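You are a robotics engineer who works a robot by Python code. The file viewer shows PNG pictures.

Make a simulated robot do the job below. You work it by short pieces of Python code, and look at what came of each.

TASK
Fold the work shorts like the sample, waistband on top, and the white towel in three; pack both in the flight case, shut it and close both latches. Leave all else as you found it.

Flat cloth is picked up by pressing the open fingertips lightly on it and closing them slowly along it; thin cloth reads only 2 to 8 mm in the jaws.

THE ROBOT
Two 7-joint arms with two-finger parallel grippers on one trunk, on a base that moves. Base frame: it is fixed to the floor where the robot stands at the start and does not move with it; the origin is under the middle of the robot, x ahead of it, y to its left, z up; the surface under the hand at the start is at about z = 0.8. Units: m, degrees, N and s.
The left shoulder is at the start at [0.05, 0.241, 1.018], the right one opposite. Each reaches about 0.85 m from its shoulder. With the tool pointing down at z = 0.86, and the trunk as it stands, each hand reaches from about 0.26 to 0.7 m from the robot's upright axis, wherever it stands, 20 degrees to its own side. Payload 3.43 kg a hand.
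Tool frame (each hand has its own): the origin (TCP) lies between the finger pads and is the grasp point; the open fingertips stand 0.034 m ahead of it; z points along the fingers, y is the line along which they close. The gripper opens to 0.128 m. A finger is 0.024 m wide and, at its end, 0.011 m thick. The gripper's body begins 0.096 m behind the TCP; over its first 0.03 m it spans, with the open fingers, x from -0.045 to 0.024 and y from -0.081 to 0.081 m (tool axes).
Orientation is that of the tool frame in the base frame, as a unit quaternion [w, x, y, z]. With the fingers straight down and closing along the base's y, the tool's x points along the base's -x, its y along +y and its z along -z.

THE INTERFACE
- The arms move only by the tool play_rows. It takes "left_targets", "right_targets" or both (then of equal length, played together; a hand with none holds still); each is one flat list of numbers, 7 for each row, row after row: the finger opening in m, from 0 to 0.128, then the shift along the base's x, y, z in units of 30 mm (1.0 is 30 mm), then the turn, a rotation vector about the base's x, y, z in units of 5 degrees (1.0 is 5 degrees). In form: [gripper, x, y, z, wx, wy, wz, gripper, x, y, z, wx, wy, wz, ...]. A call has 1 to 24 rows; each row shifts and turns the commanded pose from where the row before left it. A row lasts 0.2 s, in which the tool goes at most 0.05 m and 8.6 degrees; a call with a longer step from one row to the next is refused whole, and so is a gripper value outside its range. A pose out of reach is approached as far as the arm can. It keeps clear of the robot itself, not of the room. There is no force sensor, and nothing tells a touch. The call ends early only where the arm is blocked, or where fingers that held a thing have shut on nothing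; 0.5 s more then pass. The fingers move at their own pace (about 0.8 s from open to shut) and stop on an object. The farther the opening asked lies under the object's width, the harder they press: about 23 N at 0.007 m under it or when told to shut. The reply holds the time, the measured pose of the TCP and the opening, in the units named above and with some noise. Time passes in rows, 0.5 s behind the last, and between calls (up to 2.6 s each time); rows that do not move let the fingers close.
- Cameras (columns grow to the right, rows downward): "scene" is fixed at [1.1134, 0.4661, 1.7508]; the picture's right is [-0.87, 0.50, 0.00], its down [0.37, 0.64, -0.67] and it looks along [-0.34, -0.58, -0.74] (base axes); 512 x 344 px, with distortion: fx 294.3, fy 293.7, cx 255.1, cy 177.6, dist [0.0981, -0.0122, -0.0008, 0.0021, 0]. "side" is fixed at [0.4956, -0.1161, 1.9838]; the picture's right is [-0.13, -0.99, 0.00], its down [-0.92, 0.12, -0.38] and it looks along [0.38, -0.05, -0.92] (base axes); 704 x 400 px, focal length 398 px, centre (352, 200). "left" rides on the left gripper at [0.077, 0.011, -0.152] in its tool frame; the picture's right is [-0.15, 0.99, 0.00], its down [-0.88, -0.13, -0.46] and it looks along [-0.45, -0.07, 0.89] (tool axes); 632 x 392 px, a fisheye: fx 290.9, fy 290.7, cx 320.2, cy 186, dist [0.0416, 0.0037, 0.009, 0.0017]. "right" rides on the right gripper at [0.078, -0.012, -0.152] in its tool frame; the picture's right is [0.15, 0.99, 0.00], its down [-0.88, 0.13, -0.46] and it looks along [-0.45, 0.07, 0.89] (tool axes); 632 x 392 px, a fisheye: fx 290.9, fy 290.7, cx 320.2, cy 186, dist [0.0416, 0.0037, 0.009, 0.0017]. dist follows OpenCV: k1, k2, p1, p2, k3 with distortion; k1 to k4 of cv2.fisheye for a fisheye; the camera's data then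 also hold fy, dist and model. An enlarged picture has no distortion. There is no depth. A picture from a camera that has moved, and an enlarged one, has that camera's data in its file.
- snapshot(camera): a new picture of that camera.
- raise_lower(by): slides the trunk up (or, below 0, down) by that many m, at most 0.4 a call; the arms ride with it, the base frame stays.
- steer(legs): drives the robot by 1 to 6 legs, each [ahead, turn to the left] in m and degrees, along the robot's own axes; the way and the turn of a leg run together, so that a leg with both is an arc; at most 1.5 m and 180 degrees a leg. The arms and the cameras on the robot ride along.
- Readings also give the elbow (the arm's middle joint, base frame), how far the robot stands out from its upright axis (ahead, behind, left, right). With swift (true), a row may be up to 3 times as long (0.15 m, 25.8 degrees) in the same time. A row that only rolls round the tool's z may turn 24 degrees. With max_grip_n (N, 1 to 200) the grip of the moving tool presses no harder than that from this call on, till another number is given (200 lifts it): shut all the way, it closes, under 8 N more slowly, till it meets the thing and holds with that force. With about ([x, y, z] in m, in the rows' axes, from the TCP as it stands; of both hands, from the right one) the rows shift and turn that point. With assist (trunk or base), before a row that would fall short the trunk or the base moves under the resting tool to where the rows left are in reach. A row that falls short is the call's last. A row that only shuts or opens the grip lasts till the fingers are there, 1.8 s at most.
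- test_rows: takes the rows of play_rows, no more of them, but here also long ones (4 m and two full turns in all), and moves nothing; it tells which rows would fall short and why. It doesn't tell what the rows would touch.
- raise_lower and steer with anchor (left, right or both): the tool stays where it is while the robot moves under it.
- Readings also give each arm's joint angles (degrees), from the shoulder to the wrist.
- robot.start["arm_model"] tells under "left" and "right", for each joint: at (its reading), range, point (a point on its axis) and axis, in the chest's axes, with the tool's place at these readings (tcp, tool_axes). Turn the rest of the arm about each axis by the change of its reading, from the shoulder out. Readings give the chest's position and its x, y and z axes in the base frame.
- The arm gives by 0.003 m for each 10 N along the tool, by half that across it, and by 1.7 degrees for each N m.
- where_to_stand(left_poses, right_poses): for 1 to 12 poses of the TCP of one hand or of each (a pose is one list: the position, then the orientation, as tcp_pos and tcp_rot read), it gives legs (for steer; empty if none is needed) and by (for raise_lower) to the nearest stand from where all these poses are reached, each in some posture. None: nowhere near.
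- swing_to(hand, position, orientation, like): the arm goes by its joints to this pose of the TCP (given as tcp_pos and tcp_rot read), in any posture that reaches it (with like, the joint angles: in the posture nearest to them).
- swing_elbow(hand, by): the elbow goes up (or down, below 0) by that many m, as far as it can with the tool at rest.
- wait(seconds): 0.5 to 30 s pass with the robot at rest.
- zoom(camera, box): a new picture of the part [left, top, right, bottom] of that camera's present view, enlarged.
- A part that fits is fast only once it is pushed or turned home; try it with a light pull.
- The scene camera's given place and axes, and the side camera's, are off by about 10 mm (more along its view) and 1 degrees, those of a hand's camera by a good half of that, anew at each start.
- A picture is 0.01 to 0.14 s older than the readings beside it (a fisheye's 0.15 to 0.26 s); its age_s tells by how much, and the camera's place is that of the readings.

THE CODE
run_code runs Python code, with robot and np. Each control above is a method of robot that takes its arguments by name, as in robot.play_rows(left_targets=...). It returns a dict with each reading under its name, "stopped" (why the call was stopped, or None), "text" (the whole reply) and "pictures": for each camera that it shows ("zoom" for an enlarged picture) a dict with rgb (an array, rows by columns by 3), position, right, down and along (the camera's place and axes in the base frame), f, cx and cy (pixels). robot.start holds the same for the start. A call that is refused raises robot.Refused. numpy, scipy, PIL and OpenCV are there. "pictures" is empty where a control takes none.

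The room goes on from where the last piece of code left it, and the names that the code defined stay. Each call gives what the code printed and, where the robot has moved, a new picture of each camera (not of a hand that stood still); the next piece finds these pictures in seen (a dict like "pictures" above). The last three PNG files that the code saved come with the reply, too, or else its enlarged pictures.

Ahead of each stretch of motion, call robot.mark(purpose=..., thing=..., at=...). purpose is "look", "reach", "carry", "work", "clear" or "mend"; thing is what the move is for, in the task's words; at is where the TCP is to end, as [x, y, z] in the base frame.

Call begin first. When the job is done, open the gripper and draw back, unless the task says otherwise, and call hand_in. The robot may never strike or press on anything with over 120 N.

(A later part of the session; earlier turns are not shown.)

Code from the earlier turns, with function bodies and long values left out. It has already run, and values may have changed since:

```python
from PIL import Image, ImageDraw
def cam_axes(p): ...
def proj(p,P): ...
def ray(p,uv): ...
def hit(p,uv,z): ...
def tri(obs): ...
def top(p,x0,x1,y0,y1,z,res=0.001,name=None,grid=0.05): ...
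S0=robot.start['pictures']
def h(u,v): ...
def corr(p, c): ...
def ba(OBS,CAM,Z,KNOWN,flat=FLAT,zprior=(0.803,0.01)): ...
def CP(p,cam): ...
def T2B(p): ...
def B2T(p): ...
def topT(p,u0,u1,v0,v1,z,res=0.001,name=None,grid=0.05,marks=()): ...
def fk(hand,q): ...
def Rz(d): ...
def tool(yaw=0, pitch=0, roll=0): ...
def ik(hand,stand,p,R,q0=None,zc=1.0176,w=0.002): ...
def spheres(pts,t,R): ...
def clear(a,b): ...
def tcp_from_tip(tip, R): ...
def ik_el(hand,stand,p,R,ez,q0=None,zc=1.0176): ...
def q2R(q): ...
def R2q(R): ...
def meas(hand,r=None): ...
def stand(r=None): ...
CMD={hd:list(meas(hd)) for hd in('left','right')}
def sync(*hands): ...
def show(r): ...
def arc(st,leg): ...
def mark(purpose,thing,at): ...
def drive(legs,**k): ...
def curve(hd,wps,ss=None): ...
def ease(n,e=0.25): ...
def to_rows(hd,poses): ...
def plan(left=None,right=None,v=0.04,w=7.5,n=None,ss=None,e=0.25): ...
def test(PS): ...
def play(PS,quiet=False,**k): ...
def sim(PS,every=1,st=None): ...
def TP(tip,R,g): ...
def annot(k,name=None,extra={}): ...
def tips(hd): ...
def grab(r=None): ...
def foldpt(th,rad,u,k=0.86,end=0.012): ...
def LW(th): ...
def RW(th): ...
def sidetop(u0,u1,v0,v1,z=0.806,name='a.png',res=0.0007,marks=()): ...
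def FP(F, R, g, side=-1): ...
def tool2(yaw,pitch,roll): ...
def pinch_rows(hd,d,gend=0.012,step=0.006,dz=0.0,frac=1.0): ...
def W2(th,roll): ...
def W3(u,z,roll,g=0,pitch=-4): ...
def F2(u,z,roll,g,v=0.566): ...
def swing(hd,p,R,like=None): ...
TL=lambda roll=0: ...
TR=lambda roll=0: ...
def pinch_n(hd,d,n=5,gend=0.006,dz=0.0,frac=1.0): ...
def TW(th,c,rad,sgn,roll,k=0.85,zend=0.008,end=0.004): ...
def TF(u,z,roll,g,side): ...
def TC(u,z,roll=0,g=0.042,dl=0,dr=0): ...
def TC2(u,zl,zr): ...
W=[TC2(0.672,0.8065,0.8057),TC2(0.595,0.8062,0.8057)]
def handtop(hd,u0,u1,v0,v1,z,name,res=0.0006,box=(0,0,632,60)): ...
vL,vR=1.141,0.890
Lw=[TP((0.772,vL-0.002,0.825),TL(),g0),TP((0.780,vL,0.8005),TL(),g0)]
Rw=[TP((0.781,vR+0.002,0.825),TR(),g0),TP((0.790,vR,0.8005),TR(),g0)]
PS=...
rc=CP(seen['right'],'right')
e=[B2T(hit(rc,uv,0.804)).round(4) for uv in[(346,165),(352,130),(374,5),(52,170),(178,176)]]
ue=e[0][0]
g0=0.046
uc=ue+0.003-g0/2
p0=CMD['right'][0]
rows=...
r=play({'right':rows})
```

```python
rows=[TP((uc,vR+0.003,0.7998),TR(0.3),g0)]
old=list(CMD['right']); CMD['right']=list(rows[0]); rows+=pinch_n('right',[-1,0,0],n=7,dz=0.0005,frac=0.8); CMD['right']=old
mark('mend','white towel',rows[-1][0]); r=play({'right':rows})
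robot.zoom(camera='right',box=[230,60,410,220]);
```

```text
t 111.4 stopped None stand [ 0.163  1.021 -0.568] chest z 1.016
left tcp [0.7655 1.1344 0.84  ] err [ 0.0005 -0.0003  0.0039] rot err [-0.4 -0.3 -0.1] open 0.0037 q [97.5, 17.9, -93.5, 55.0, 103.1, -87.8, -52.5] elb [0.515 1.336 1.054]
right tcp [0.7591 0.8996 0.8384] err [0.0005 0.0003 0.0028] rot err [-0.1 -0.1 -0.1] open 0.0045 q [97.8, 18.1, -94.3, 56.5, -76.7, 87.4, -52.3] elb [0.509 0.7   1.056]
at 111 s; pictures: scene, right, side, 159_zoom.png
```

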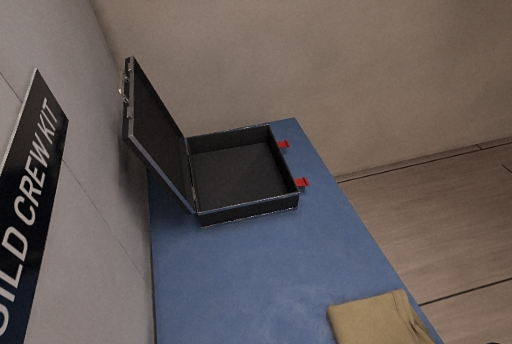

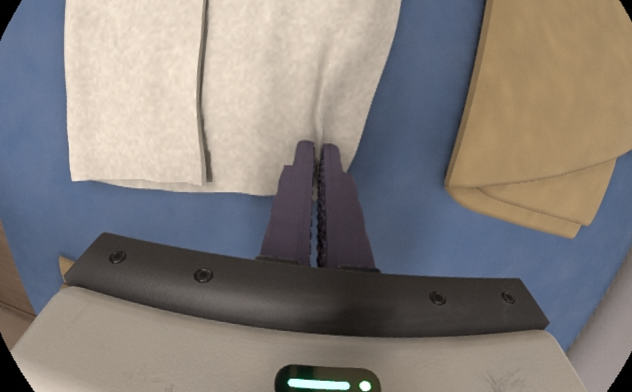

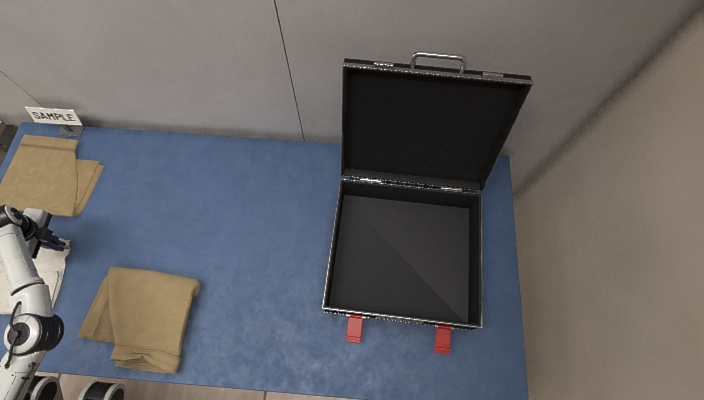

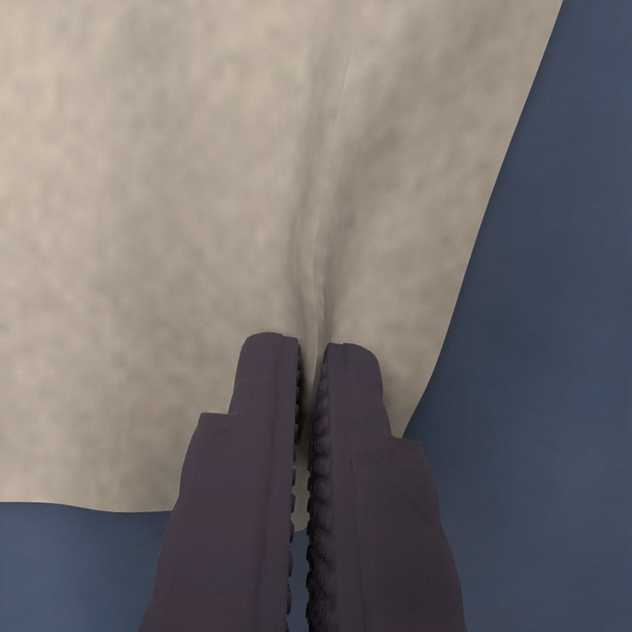

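```python
rc=CP(seen['right'],'right'); print([B2T(hit(rc,uv,0.806)).round(4) for uv in[(71,180),(66,5),(208,180),(203,5),(399,5)]])
def arcpt(th,ua,ub,v,R,k=0.9,zend=0.016):
    t=np.radians(th); c=(ua+ub)/2; rad=(ua-ub)/2
    return TP((c+rad*np.cos(t),v,0.803+k*rad*np.sin(t)+zend*th/180),R,0)
sched=[(20,0),(55,5),(90,13),(125,21),(155,27),(176,30)]
PS=plan(left=[arcpt(t,0.765,0.602,vL,TL(r)) for t,r in sched],right=[arcpt(t,0.759,0.611,vR+0.003,TR(r)) for t,r in sched],ss=np.array([t for t,_ in sched])/176,v=0.022); sim(PS,4); r=test(PS)
if 'every row' in r['text']:
    mark('work','white towel',PS['left'][-1][0]); play(PS)
    robot.zoom(camera='left',box=[200,70,460,270]); robot.zoom(camera='right',box=[200,0,460,240]);
```

```text
[array([0.5515, 0.8615, 0.806 ]), array([0.5493, 1.0036, 0.806 ]), array([0.6826, 0.8793, 0.806 ]), array([0.6685, 0.9991, 0.806 ]), array([0.7946, 1.0164, 0.806 ])]
0 err 0.0 0.0 clear 0.127 [ 98.  18. -94.  55. 103. -89. -52.] [ 98.  18. -94.  56. -76.  88. -52.]
4 err 0.0 0.0 clear 0.127 [104.  24. -92.  69. 103. -90. -44.] [104.  24. -93.  70. -76.  89. -45.]
8 err 0.0 0.0 clear 0.127 [108.  38. -90. 103.  96. -84. -24.] [108.  37. -91. 102. -85.  83. -26.]
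12 err 0.0 0.0 clear 0.129 [106.  45. -91. 129.  79. -80.  -5.] [ 106.   45.  -92.  127. -101.   79.   -8.]
15 err 0.0 0.0 clear 0.13 [103.  46. -94. 135.  70. -79.   0.] [ 103.   46.  -95.  133. -110.   77.   -3.]
16 rows: every row is in reach
t 115.0 stopped None stand [ 0.164  1.022 -0.568] chest z 1.0163
left tcp [0.5846 1.1368 0.8547] err [-0.0001  0.0006  0.0003] rot err [-0.1  0.2 -0.1] open 0.0035 q [106.3, 45.9, -97.3, 134.7, 71.2, -76.8, 0.8] elb [0.44  1.469 1.078]
right tcp [0.5932 0.8983 0.854 ] err [-0.0004  0.0005  0.0001] rot err [-0.   0.3  0.1] open 0.0043 q [107.2, 45.8, -99.0, 132.6, -108.5, 74.6, -2.0] elb [0.431 0.57  1.081]
at 115 s; pictures: scene, right, left, side, 163_zoom.png, 164_zoom.png
```

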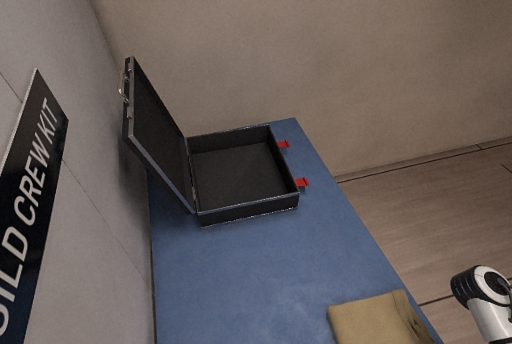

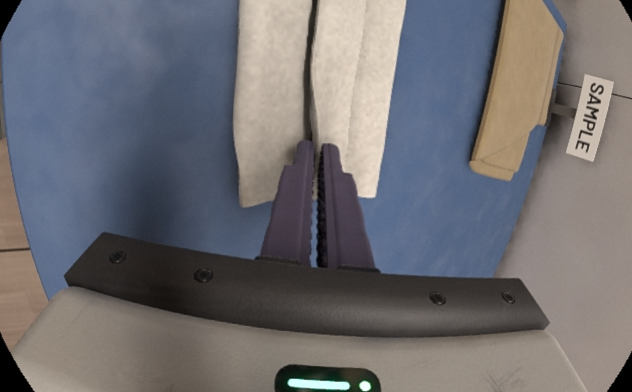

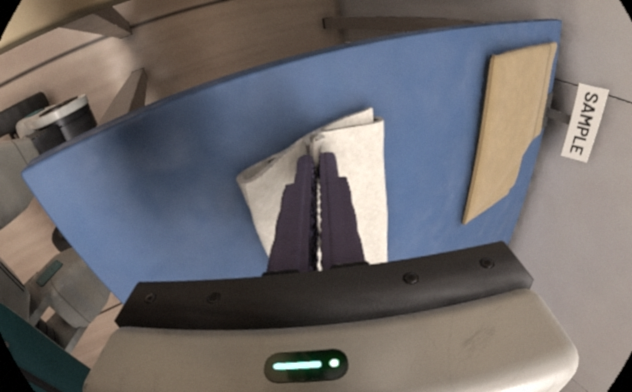

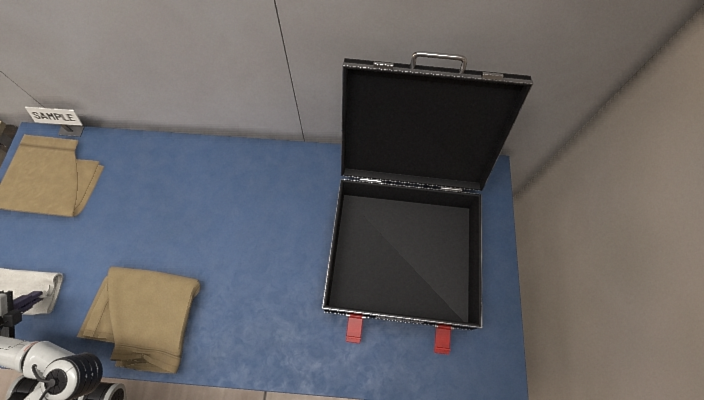

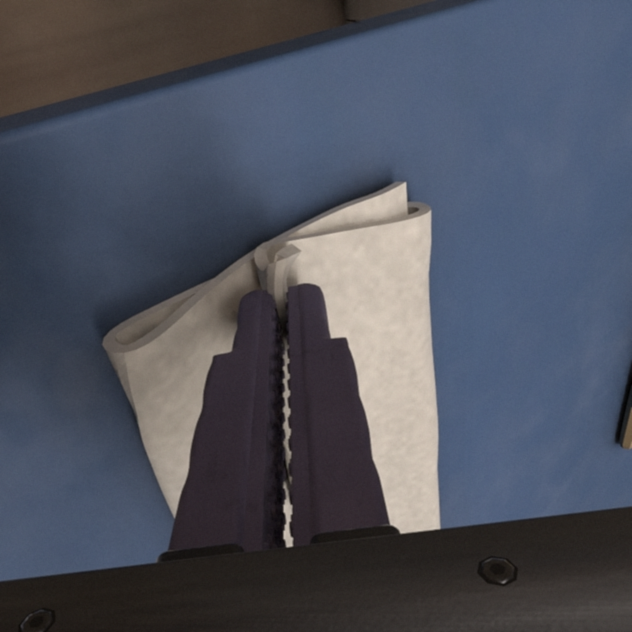

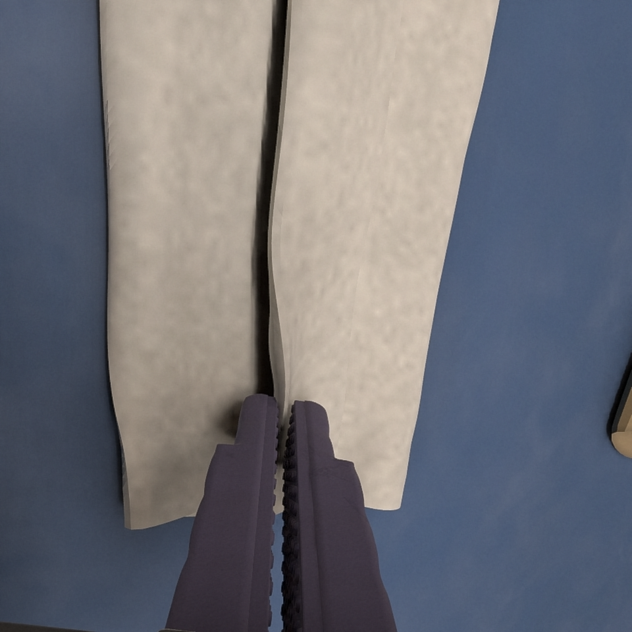

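```python
rc=CP(seen['right'],'right'); lc=CP(seen['left'],'left')
print([B2T(hit(rc,uv,0.81)).round(4) for uv in[(241,206),(238,5),(376,196),(405,5)]],[B2T(hit(lc,uv,0.81)).round(4) for uv in[(237,179),(384,120),(373,108)]])
def T2(ul,ur,z,roll,g): return TP((ul,vL,z),TL(roll),g),TP((ur,vR+0.003,z),TR(roll),g)
W=[T2(0.600,0.609,0.824,26,0.014),T2(0.600,0.609,0.826,20,0.03),T2(0.602,0.611,0.828,14,0.05),T2(0.605,0.614,0.83,8,0.07),T2(0.607,0.616,0.832,3,0.08),T2(0.608,0.617,0.834,0,0.08)]
PS={'left':[w[0] for w in W],'right':[w[1] for w in W]}
mark('work','white towel',PS['left'][-1][0]); r=play(PS)
robot.zoom(camera='left',box=[200,70,460,270]); robot.zoom(camera='right',box=[200,0,460,240]);
```

```text
[array([0.5626, 0.8657, 0.81  ]), array([0.5474, 0.9947, 0.81  ]), array([0.6881, 0.8642, 0.81  ]), array([0.6787, 1.0325, 0.81  ])] [array([0.544 , 1.1431, 0.81  ]), array([0.6778, 1.1419, 0.81  ]), array([0.6663, 1.1564, 0.81  ])]
t 116.7 stopped None stand [ 0.164  1.021 -0.568] chest z 1.0163
left tcp [0.6085 1.135  0.8695] err [0.0005 0.0003 0.0002] rot err [ 0.1  0.  -0.2] open 0.08 q [105.3, 37.5, -93.6, 102.5, 106.4, -85.8, -24.7] elb [0.467 1.433 1.083]
right tcp [0.617 0.899 0.869] err [-0.     -0.0003 -0.0003] rot err [0.1 0.4 0.1] open 0.0798 q [105.5, 36.4, -94.6, 99.5, -72.8, 85.5, -27.8] elb [0.462 0.609 1.085]
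at 117 s; pictures: scene, right, left, side, 167_zoom.png, 168_zoom.png
```

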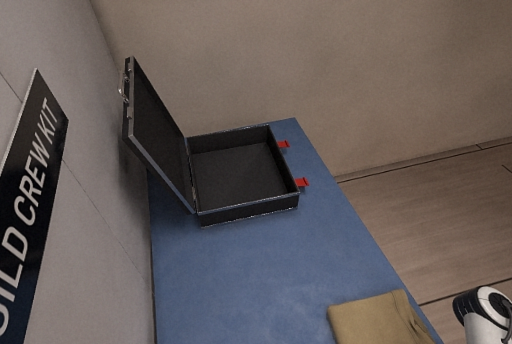

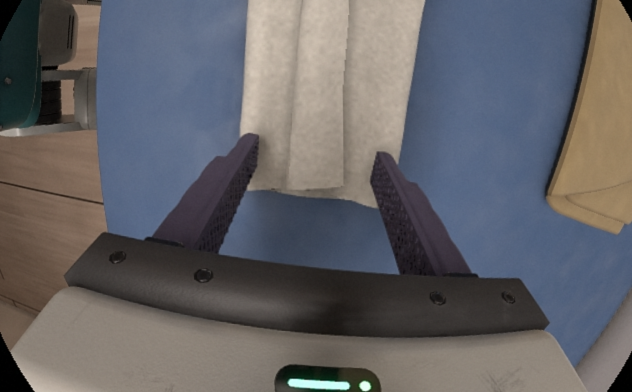

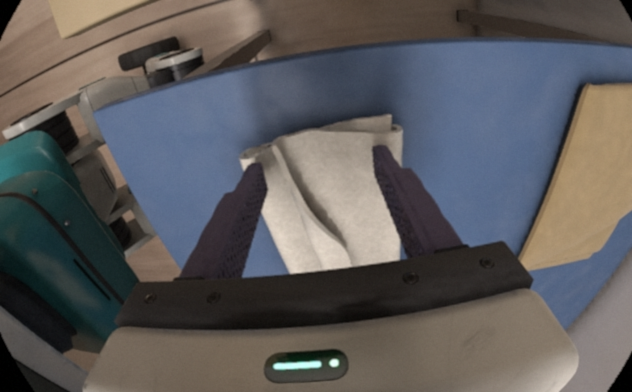

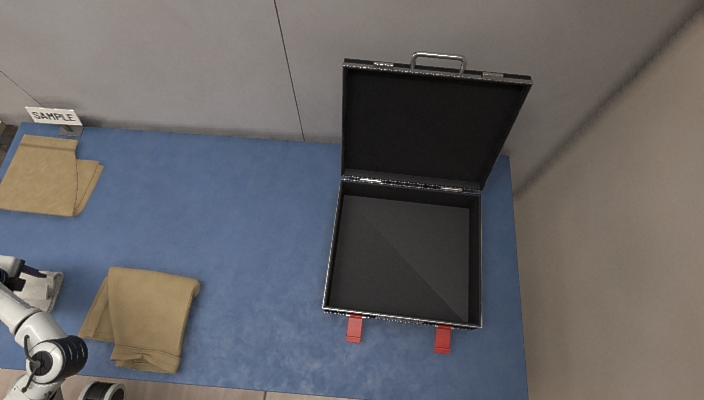

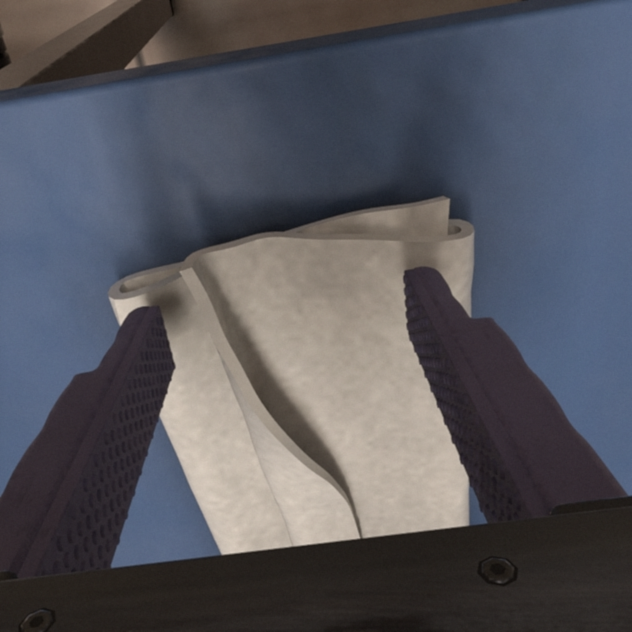

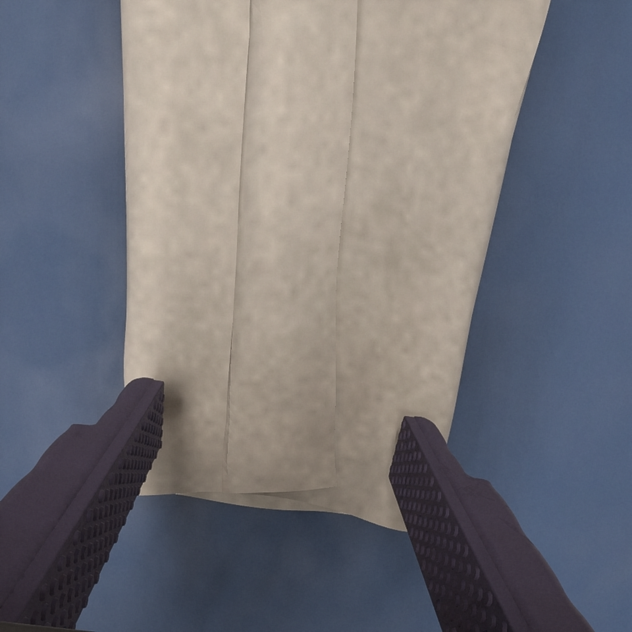

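```python
lc=handtop('left',0.5,0.73,0.84,1.18,0.815,'a.png',0.0004); rc=handtop('right',0.5,0.73,0.84,1.18,0.815,'b.png',0.0004)
p=sidetop(0.5,0.73,0.82,1.05,0.812,'c.png',0.0004)
```

```text
at 117 s; pictures: a.png, b.png, c.png
```

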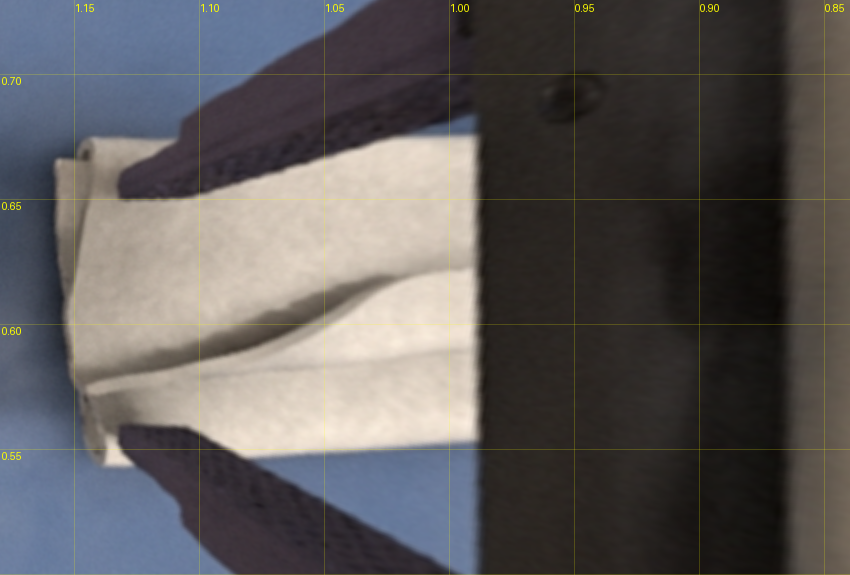

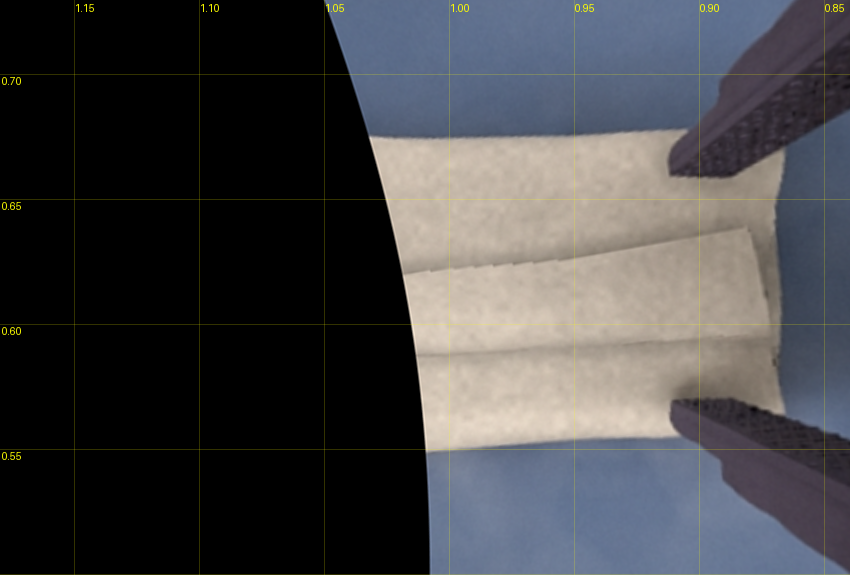

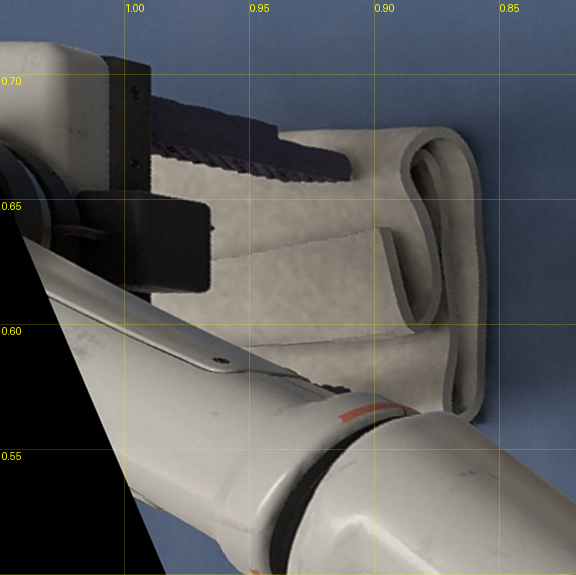

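```python
def SW(un,uf,zn,zf,v,Tf):
    g=uf-un; roll=np.degrees(np.arctan2(zf-zn,g)); g=float(np.hypot(g,zf-zn))
    return TP(((un+uf)/2,v,(zn+zf)/2),Tf(roll),g)
Ls=[(0.55,0.64,0.834,0.838,1.11),(0.541,0.638,0.826,0.832,1.09),(0.540,0.636,0.817,0.825,1.088),(0.540,0.632,0.811,0.82,1.088)]
Rs_=[(0.56,0.655,0.834,0.838,0.905),(0.549,0.652,0.828,0.834,0.915),(0.548,0.649,0.818,0.826,0.916),(0.548,0.646,0.811,0.8205,0.916)]
for i in range(1,8):
    s=i/7; Ls.append((0.540,0.632-0.062*s,0.811+0.002*s,0.82-0.002*s,1.088)); Rs_.append((0.548,0.646-0.068*s,0.811+0.002*s,0.8205-0.002*s,0.916))
Ls+=[(0.540,0.570,0.813,0.818,1.088),(0.532,0.562,0.826,0.83,1.088),(0.53,0.56,0.85,0.852,1.09)]
Rs_+=[(0.548,0.578,0.813,0.8185,0.916),(0.54,0.57,0.826,0.83,0.916),(0.538,0.568,0.85,0.852,0.914)]
PS={'left':[SW(*a,TL) for a in Ls],'right':[SW(*a,TR) for a in Rs_]}
sim(PS,4); r=test(PS)
if 'every row' in r['text']:
    mark('work','white towel',PS['left'][-1][0]); play(PS)
    lc=handtop('left',0.5,0.73,0.84,1.18,0.815,'a.png',0.0004); rc=handtop('right',0.5,0.73,0.84,1.18,0.815,'b.png',0.0004)
    p=sidetop(0.5,0.73,0.82,1.05,0.812,'c.png',0.0004)
```

```text
0 err 0.0 0.0 clear 0.085 [106.  34. -93. 106. 105. -83. -18.] [107.  36. -94. 104. -75.  84. -23.]
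4 err 0.0 0.0 clear 0.052 [105.  32. -95. 112.  99. -79. -10.] [106.  37. -96. 112. -80.  80. -17.]
8 err 0.0 0.0 clear 0.052 [106.  33. -95. 117.  97. -79.  -6.] [107.  38. -96. 118. -82.  79. -12.]
12 err 0.0 0.0 clear 0.052 [108.  33. -93. 120.  99. -80.  -3.] [108.  39. -94. 121. -80.  80. -10.]
13 err 0.0 0.0 clear 0.056 [109.  33. -91. 116. 106. -83.  -7.] [110.  39. -92. 116. -74.  84. -13.]
14 rows: every row is in reach
t 119.9 stopped None stand [ 0.164  1.021 -0.568] chest z 1.0166
left tcp [0.5426 1.0847 0.8867] err [-0.      0.001   0.0004] rot err [-0.   0.1  0. ] open 0.0302 q [109.0, 33.3, -90.8, 115.8, 105.8, -83.3, -6.9] elb [0.474 1.413 1.104]
right tcp [0.5503 0.9204 0.8859] err [-0.0004  0.0002 -0.0004] rot err [ 0.1 -0.1  0.3] open 0.0305 q [110.3, 38.6, -93.0, 116.4, -73.4, 82.9, -13.5] elb [0.449 0.599 1.104]
at 120 s; pictures: scene, right, left, side, a.png, b.png, c.png
```

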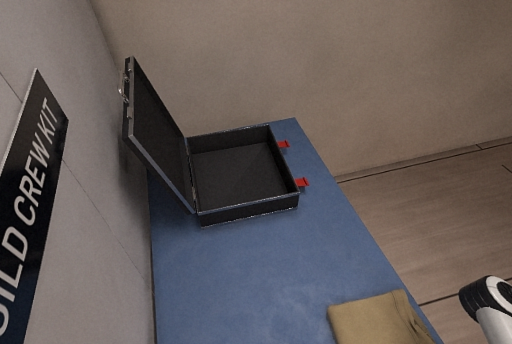

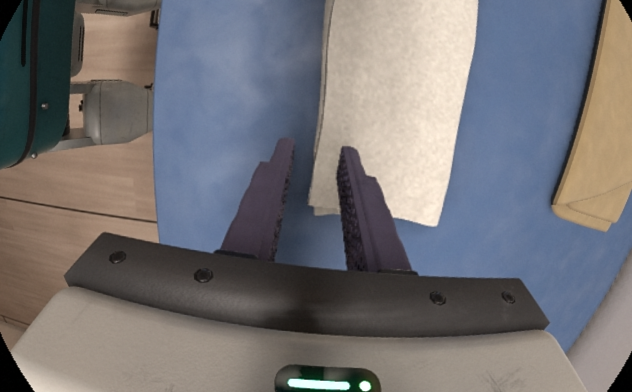

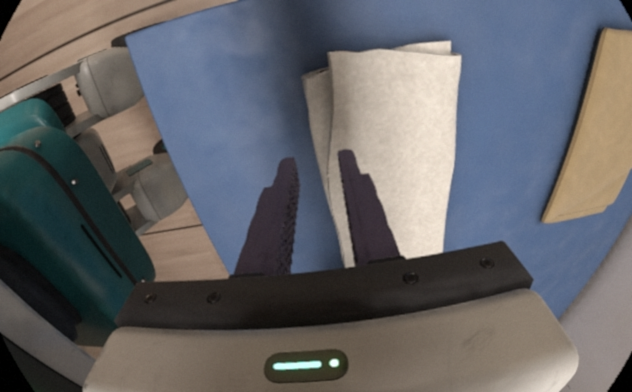

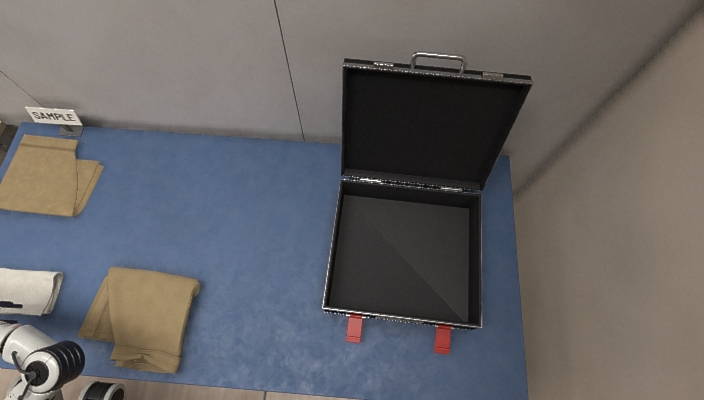

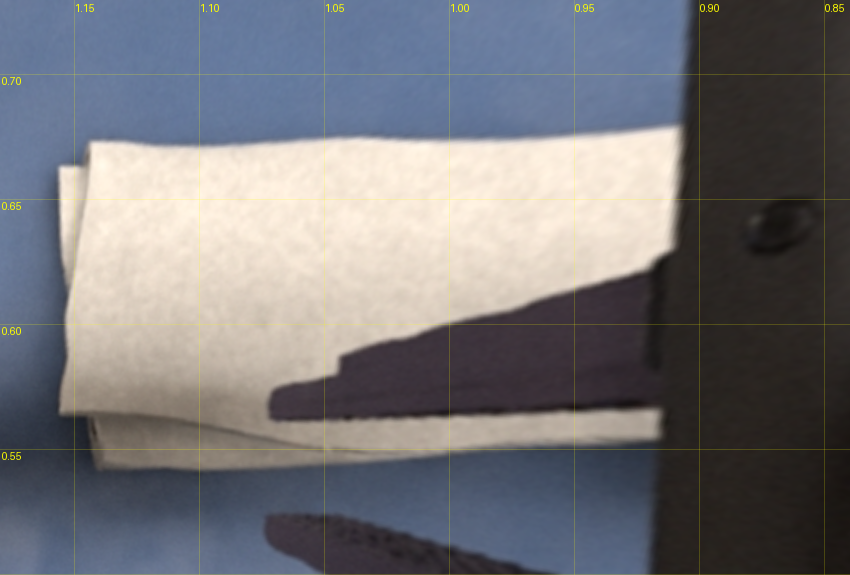

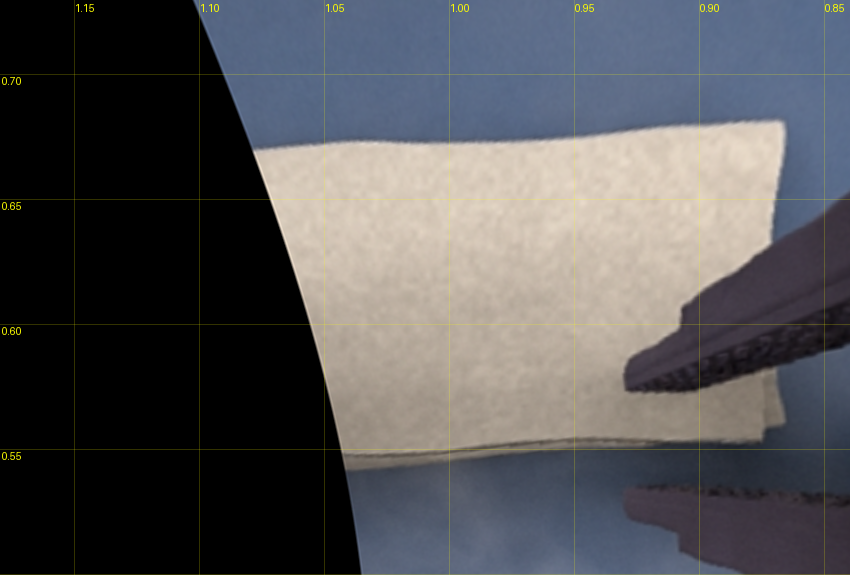

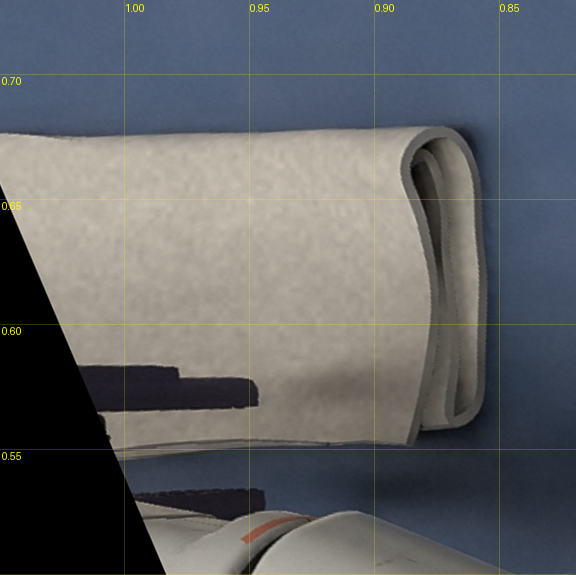

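```python
def EP(u,vo,vi,zo,zi,yaw=0):
    # end pinch, closing along v: outer finger at (vo,zo), inner at (vi,zi)
    (va,za),(vb,zb)=sorted([(vo,zo),(vi,zi)])
    roll=np.degrees(np.arctan2(zb-za,vb-va)); g=float(np.hypot(vb-va,zb-za))
    return TP((u,(va+vb)/2,(za+zb)/2),tool(yaw,0,roll),g)
Lw=[TP((0.59,1.125,0.872),tool(-35,3,-5),0.055),EP(0.608,1.163,1.097,0.835,0.845),EP(0.608,1.163,1.097,0.7992,0.8092)]
Rw=[TP((0.595,0.895,0.872),tool(-35,-3,5),0.055),EP(0.617,0.858,0.924,0.835,0.845),EP(0.617,0.858,0.924,0.7992,0.8092)]
PS=plan(left=Lw,right=Rw,ss=[0.47,0.8,1],v=0.02,w=8.3,e=0.15); sim(PS,3); r=test(PS)
if 'every row' in r['text']:
    mark('reach','white towel',PS['left'][-1][0]); play(PS)
    robot.zoom(camera='left',box=[200,70,460,270]); robot.zoom(camera='right',box=[200,70,460,270]);
```

```text
0 err 0.0 0.0 clear 0.061 [109.  33. -91. 115. 106. -84.  -4.] [110.  39. -93. 115. -73.  84. -18.]
3 err 0.0 0.0 clear 0.08 [112.  35. -93. 109. 110. -86.  10.] [109.  39. -90. 110. -71.  88. -45.]
6 err 0.0 0.0 clear 0.105 [113.  35. -96. 103. 112. -88.  29.] [107.  38. -88. 105. -72.  92. -73.]
9 err 0.0 0.0 clear 0.1 [113.  36. -99. 102. 113. -85.  48.] [104.  38. -87. 101. -74.  92. -99.]
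12 err 0.0 0.0 clear 0.103 [ 111.   37. -102.  103.  111.  -80.   64.] [ 100.   39.  -88.  101.  -77.   89. -118.]
15 err 0.0 0.0 clear 0.103 [ 109.   38. -104.  104.  108.  -77.   64.] [  97.   40.  -89.  102.  -80.   86. -118.]
16 rows: every row is in reach
t 123.3 stopped None stand [ 0.163  1.021 -0.562] chest z 1.017
left tcp [0.6085 1.1354 0.84  ] err [0.0005 0.0004 0.0022] rot err [-0. -0. -0.] open 0.0663 q [108.9, 37.5, -103.7, 104.0, 107.9, -76.9, 64.0] elb [0.463 1.433 1.096]
right tcp [0.6173 0.8863 0.84  ] err [0.0003 0.0004 0.0022] rot err [-0.3 -0.2 -0.1] open 0.0665 q [96.9, 39.3, -88.8, 101.9, -79.9, 86.9, -117.6] elb [0.461 0.597 1.048]
at 123 s; pictures: scene, right, left, side, 181_zoom.png, 182_zoom.png
```

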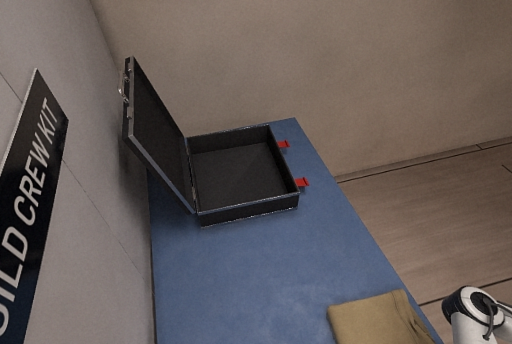

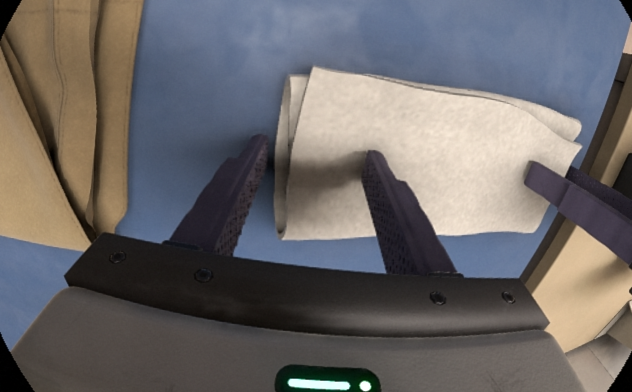

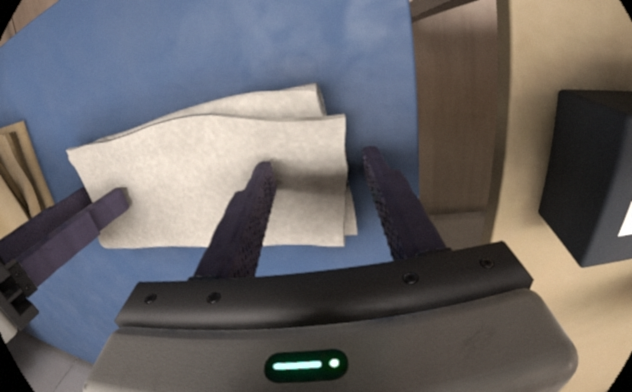

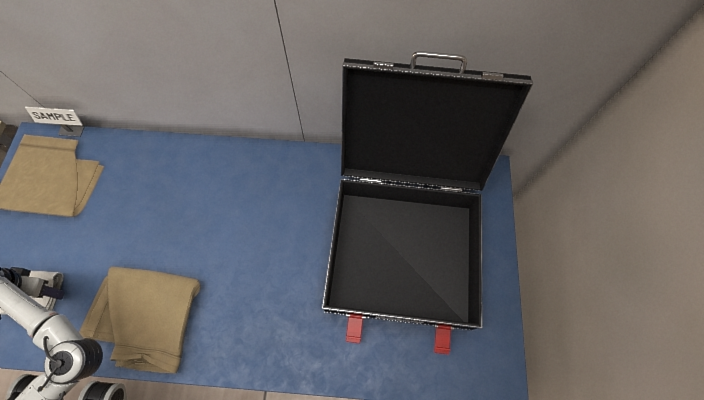

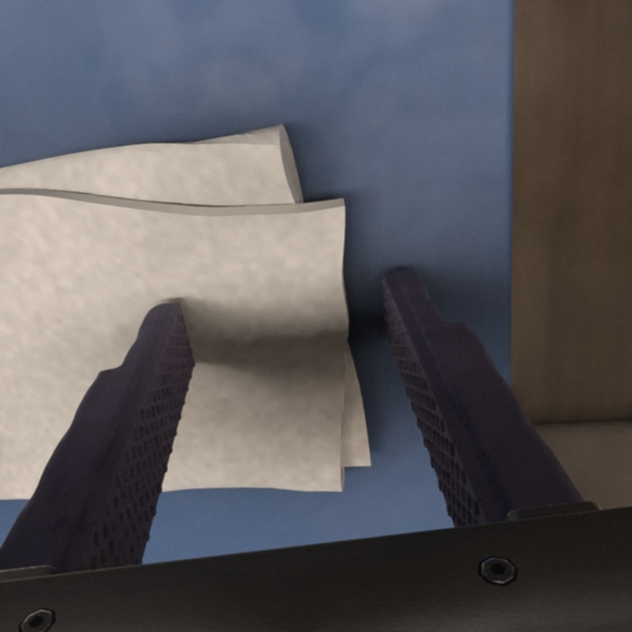

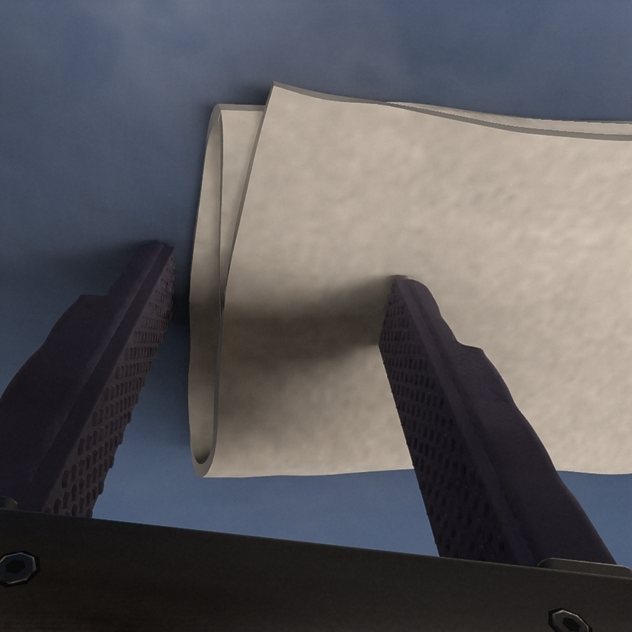

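```python
L=[];Rr_=[]
for g in [0.060,0.054,0.048,0.042,0.036,0.030,0.024,0.018]:
    dz=min(0.0108,g*np.tan(np.radians(15))); zi=0.8096; 
    L.append(EP(0.608,1.097+g,1.097,zi-dz,zi)); Rr_.append(EP(0.617,0.924-g,0.924,zi-dz,zi))
L+=[(L[-1][0],L[-1][1],0.0)]*3; Rr_+=[(Rr_[-1][0],Rr_[-1][1],0.0)]*3
mark('reach','white towel',L[-1][0]); r=play({'left':L,'right':Rr_})
robot.zoom(camera='left',box=[200,70,460,270]); robot.zoom(camera='right',box=[200,70,460,270]); p=sidetop(0.5,0.73,0.82,1.05,0.812,'c.png',0.0004)
Image.fromarray(np.hstack([robot.zoom(camera=c,box=[200,70,460,270])['pictures']['zoom']['rgb'] for c in('left','right')])).save('b.png')
```

```text
t 126.5 stopped None stand [ 0.163  1.022 -0.568] chest z 1.0163
left tcp [0.6084 1.1152 0.8418] err [0.0004 0.0004 0.0018] rot err [-0.4 -0.2  0. ] open 0.0118 q [107.6, 38.9, -102.5, 104.7, 109.6, -71.6, 63.0] elb [0.461 1.439 1.089]
right tcp [0.6167 0.9056 0.8408] err [-0.0003 -0.0006  0.0008] rot err [0.  0.1 0. ] open 0.011 q [95.5, 40.4, -87.7, 102.2, -77.4, 81.8, -118.7] elb [0.458 0.592 1.041]
at 126 s; pictures: scene, right, left, side, c.png, b.png
```

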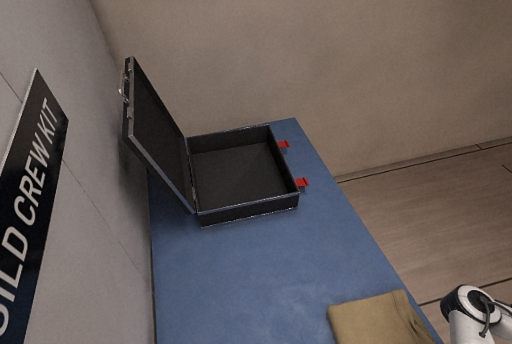

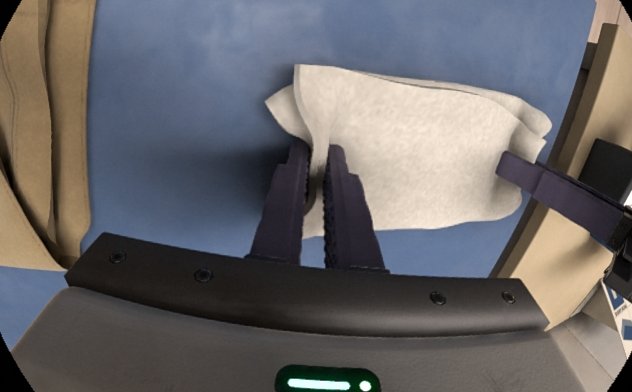

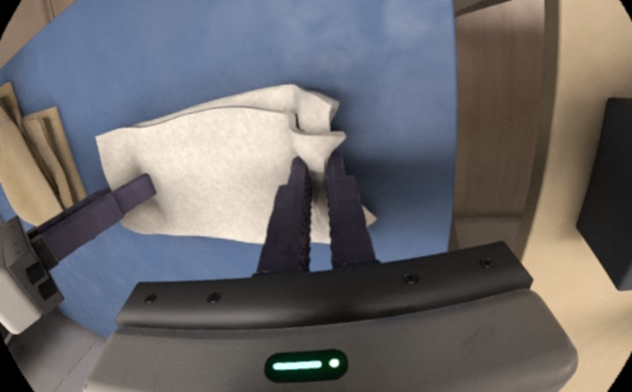

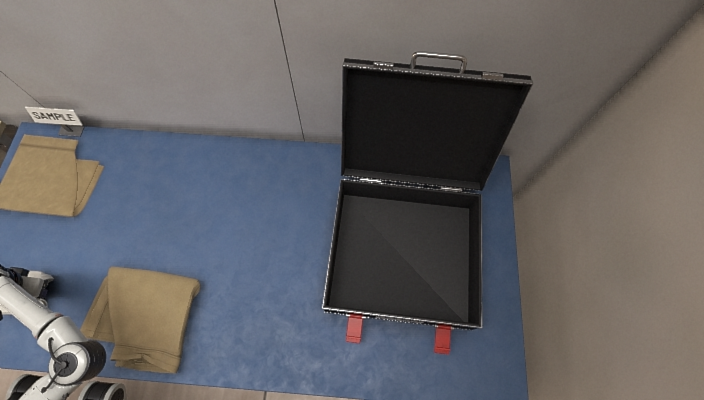

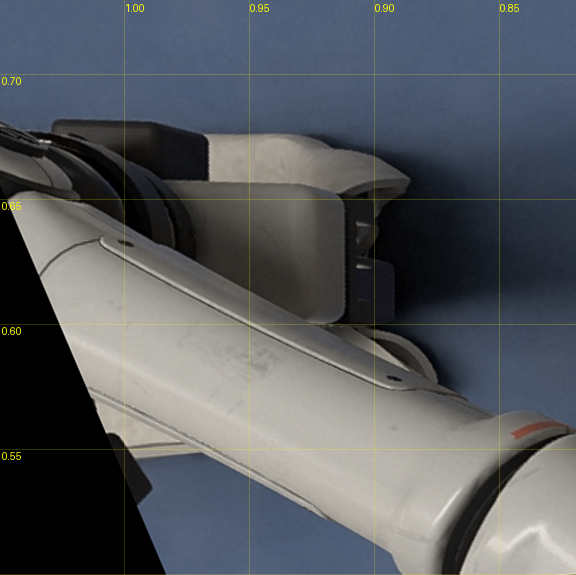

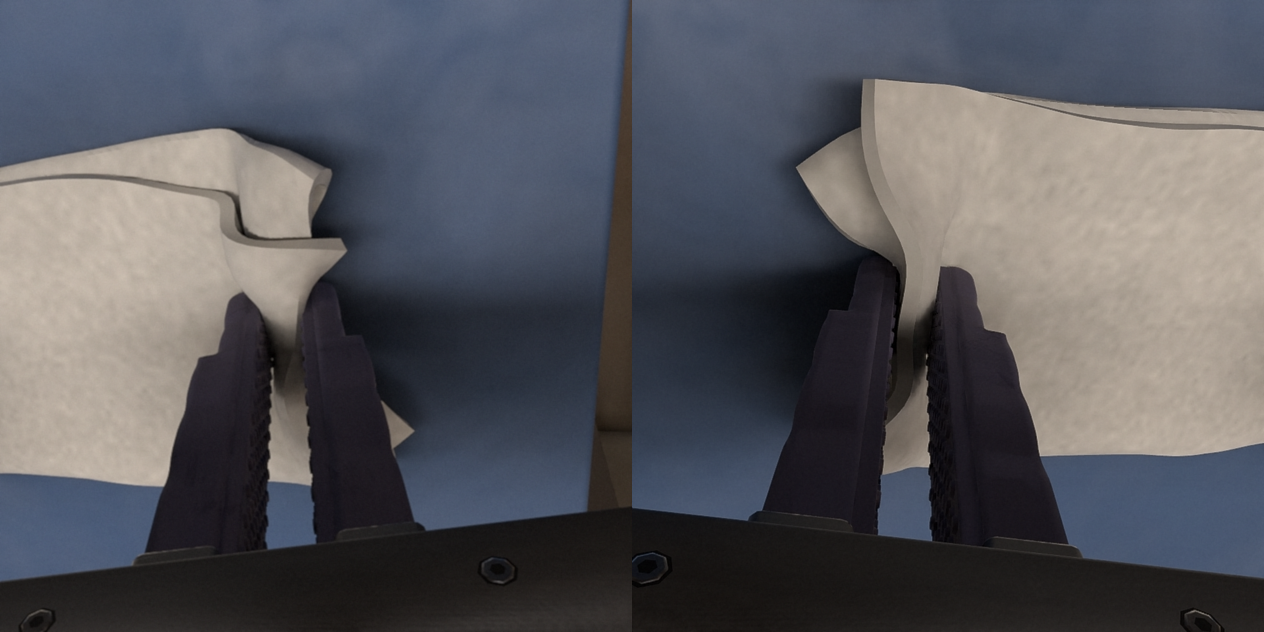

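```python
def shift(hd,d,R=None,g=None): 
    p,R0,g0=CMD[hd]; return (p+np.array(d),R0 if R is None else R,g0 if g is None else g)
PS=plan(left=[shift('left',(0.004,-0.003,0.04)),shift('left',(0.04,-0.004,0.17))],right=[shift('right',(0.0,0.003,0.04)),shift('right',(0.032,0.004,0.17))],v=0.028)
r=test(PS)
if 'every row' in r['text']:
    mark('carry','white towel',PS['left'][-1][0]); play(PS)
    Image.fromarray(np.hstack([robot.zoom(camera=c,box=b)['pictures']['zoom']['rgb'] for c,b in(('left',[100,50,440,290]),('right',[200,50,540,290]))])).save('b.png')
scn=CP(S0['scene'],'scene'); print([B2T(hit(scn,uv,0)).round(3) for uv in[(340,183),(420,163),(508,143)]])
```

```text
8 rows: every row is in reach
t 128.4 stopped None stand [ 0.164  1.021 -0.568] chest z 1.0159
left tcp [0.6484 1.1114 1.011 ] err [0.0004 0.0006 0.001 ] rot err [-0.1 -0.   0. ] open 0.011 q [120.0, 29.1, -94.3, 79.7, 123.3, -92.3, 54.6] elb [0.462 1.394 1.155]
right tcp [0.6493 0.9105 1.0095] err [ 0.0003  0.0003 -0.0005] rot err [-0.1  0.2  0. ] open 0.0107 q [110.8, 29.7, -80.4, 78.9, -65.9, 100.5, -124.1] elb [0.47  0.641 1.118]
[array([-0.088, -0.581,  0.   ]), array([-0.805, -0.599,  0.   ]), array([-1.624, -0.603,  0.   ])]
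at 129 s; pictures: scene, right, left, side, b.png
```

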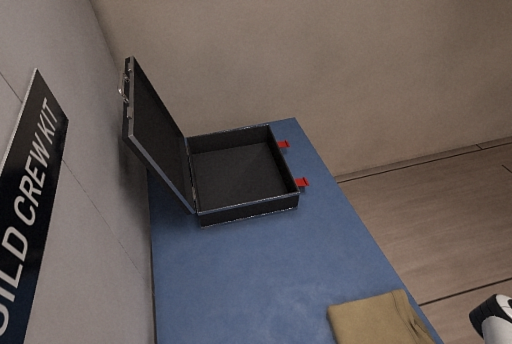

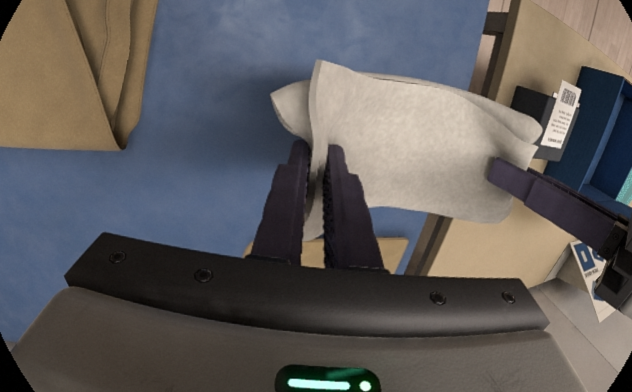

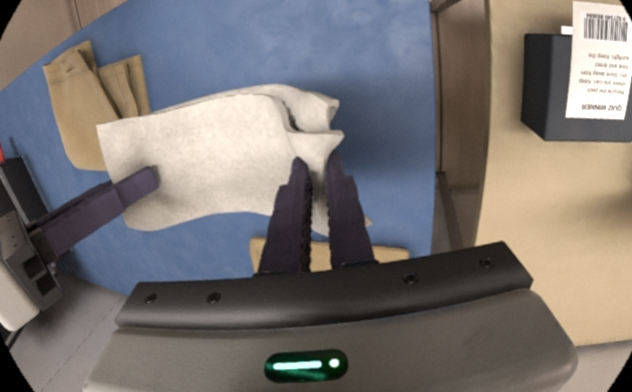

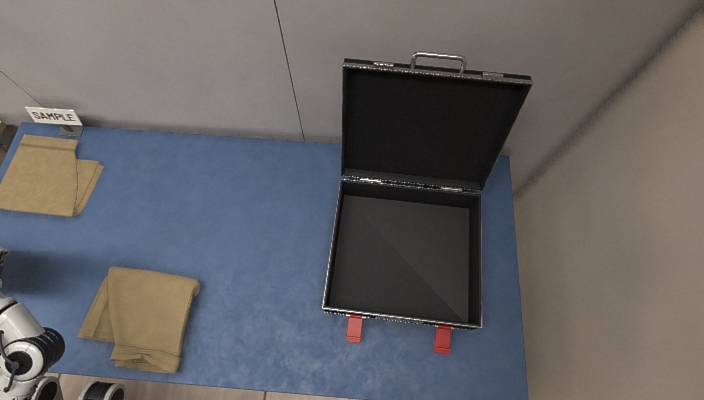

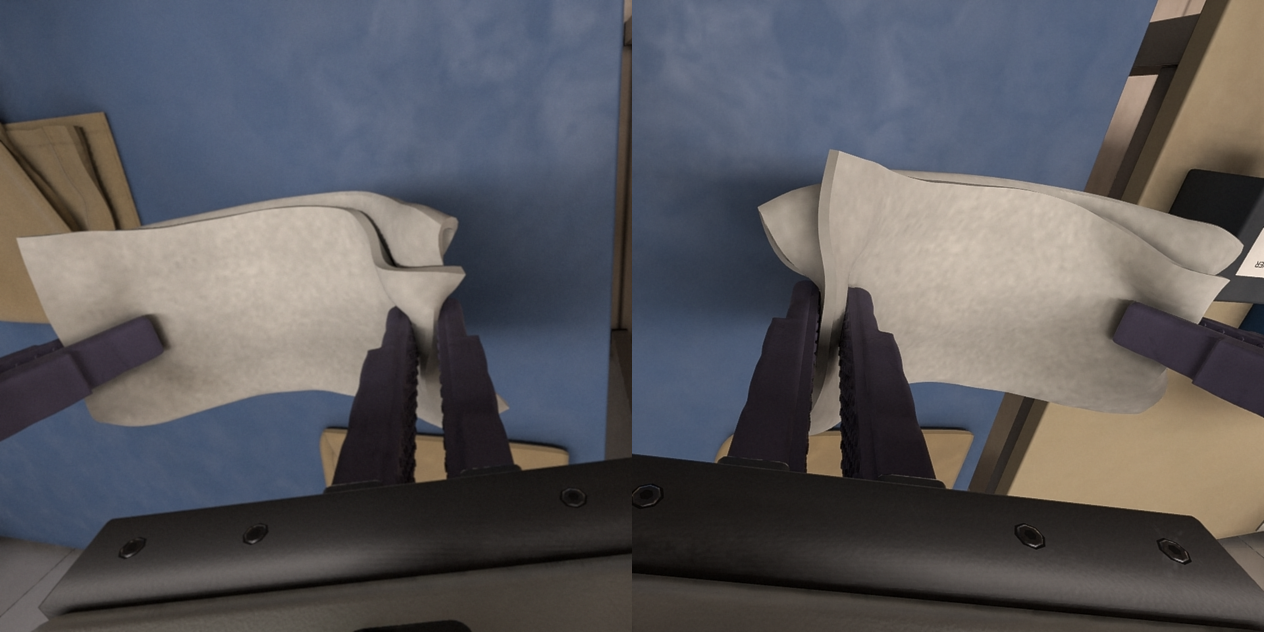

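```python
st=stand(); a1=91.0-st[2]; d=-(st[1]+0.06)
mark('carry','white towel',(0.715,-0.03,1.0))
r=drive([(0,a1),(d,0),(0,-93.0)])
```

```text
t 142.1 stopped None stand [ 0.201 -0.061 -1.799] chest z 1.016
left tcp [0.6874 0.0179 1.0102] err [0. 0. 0.] rot err [0. 0. 0.] open 0.0095 q [119.9, 29.2, -94.2, 79.8, 123.0, -92.3, 54.9] elb [0.507 0.304 1.154]
right tcp [ 0.684  -0.1828  1.0096] err [0. 0. 0.] rot err [0. 0. 0.] open 0.0097 q [110.7, 29.6, -80.2, 78.9, -66.0, 100.6, -124.0] elb [ 0.499 -0.448  1.118]
at 142 s; pictures: scene, right, left, side
```

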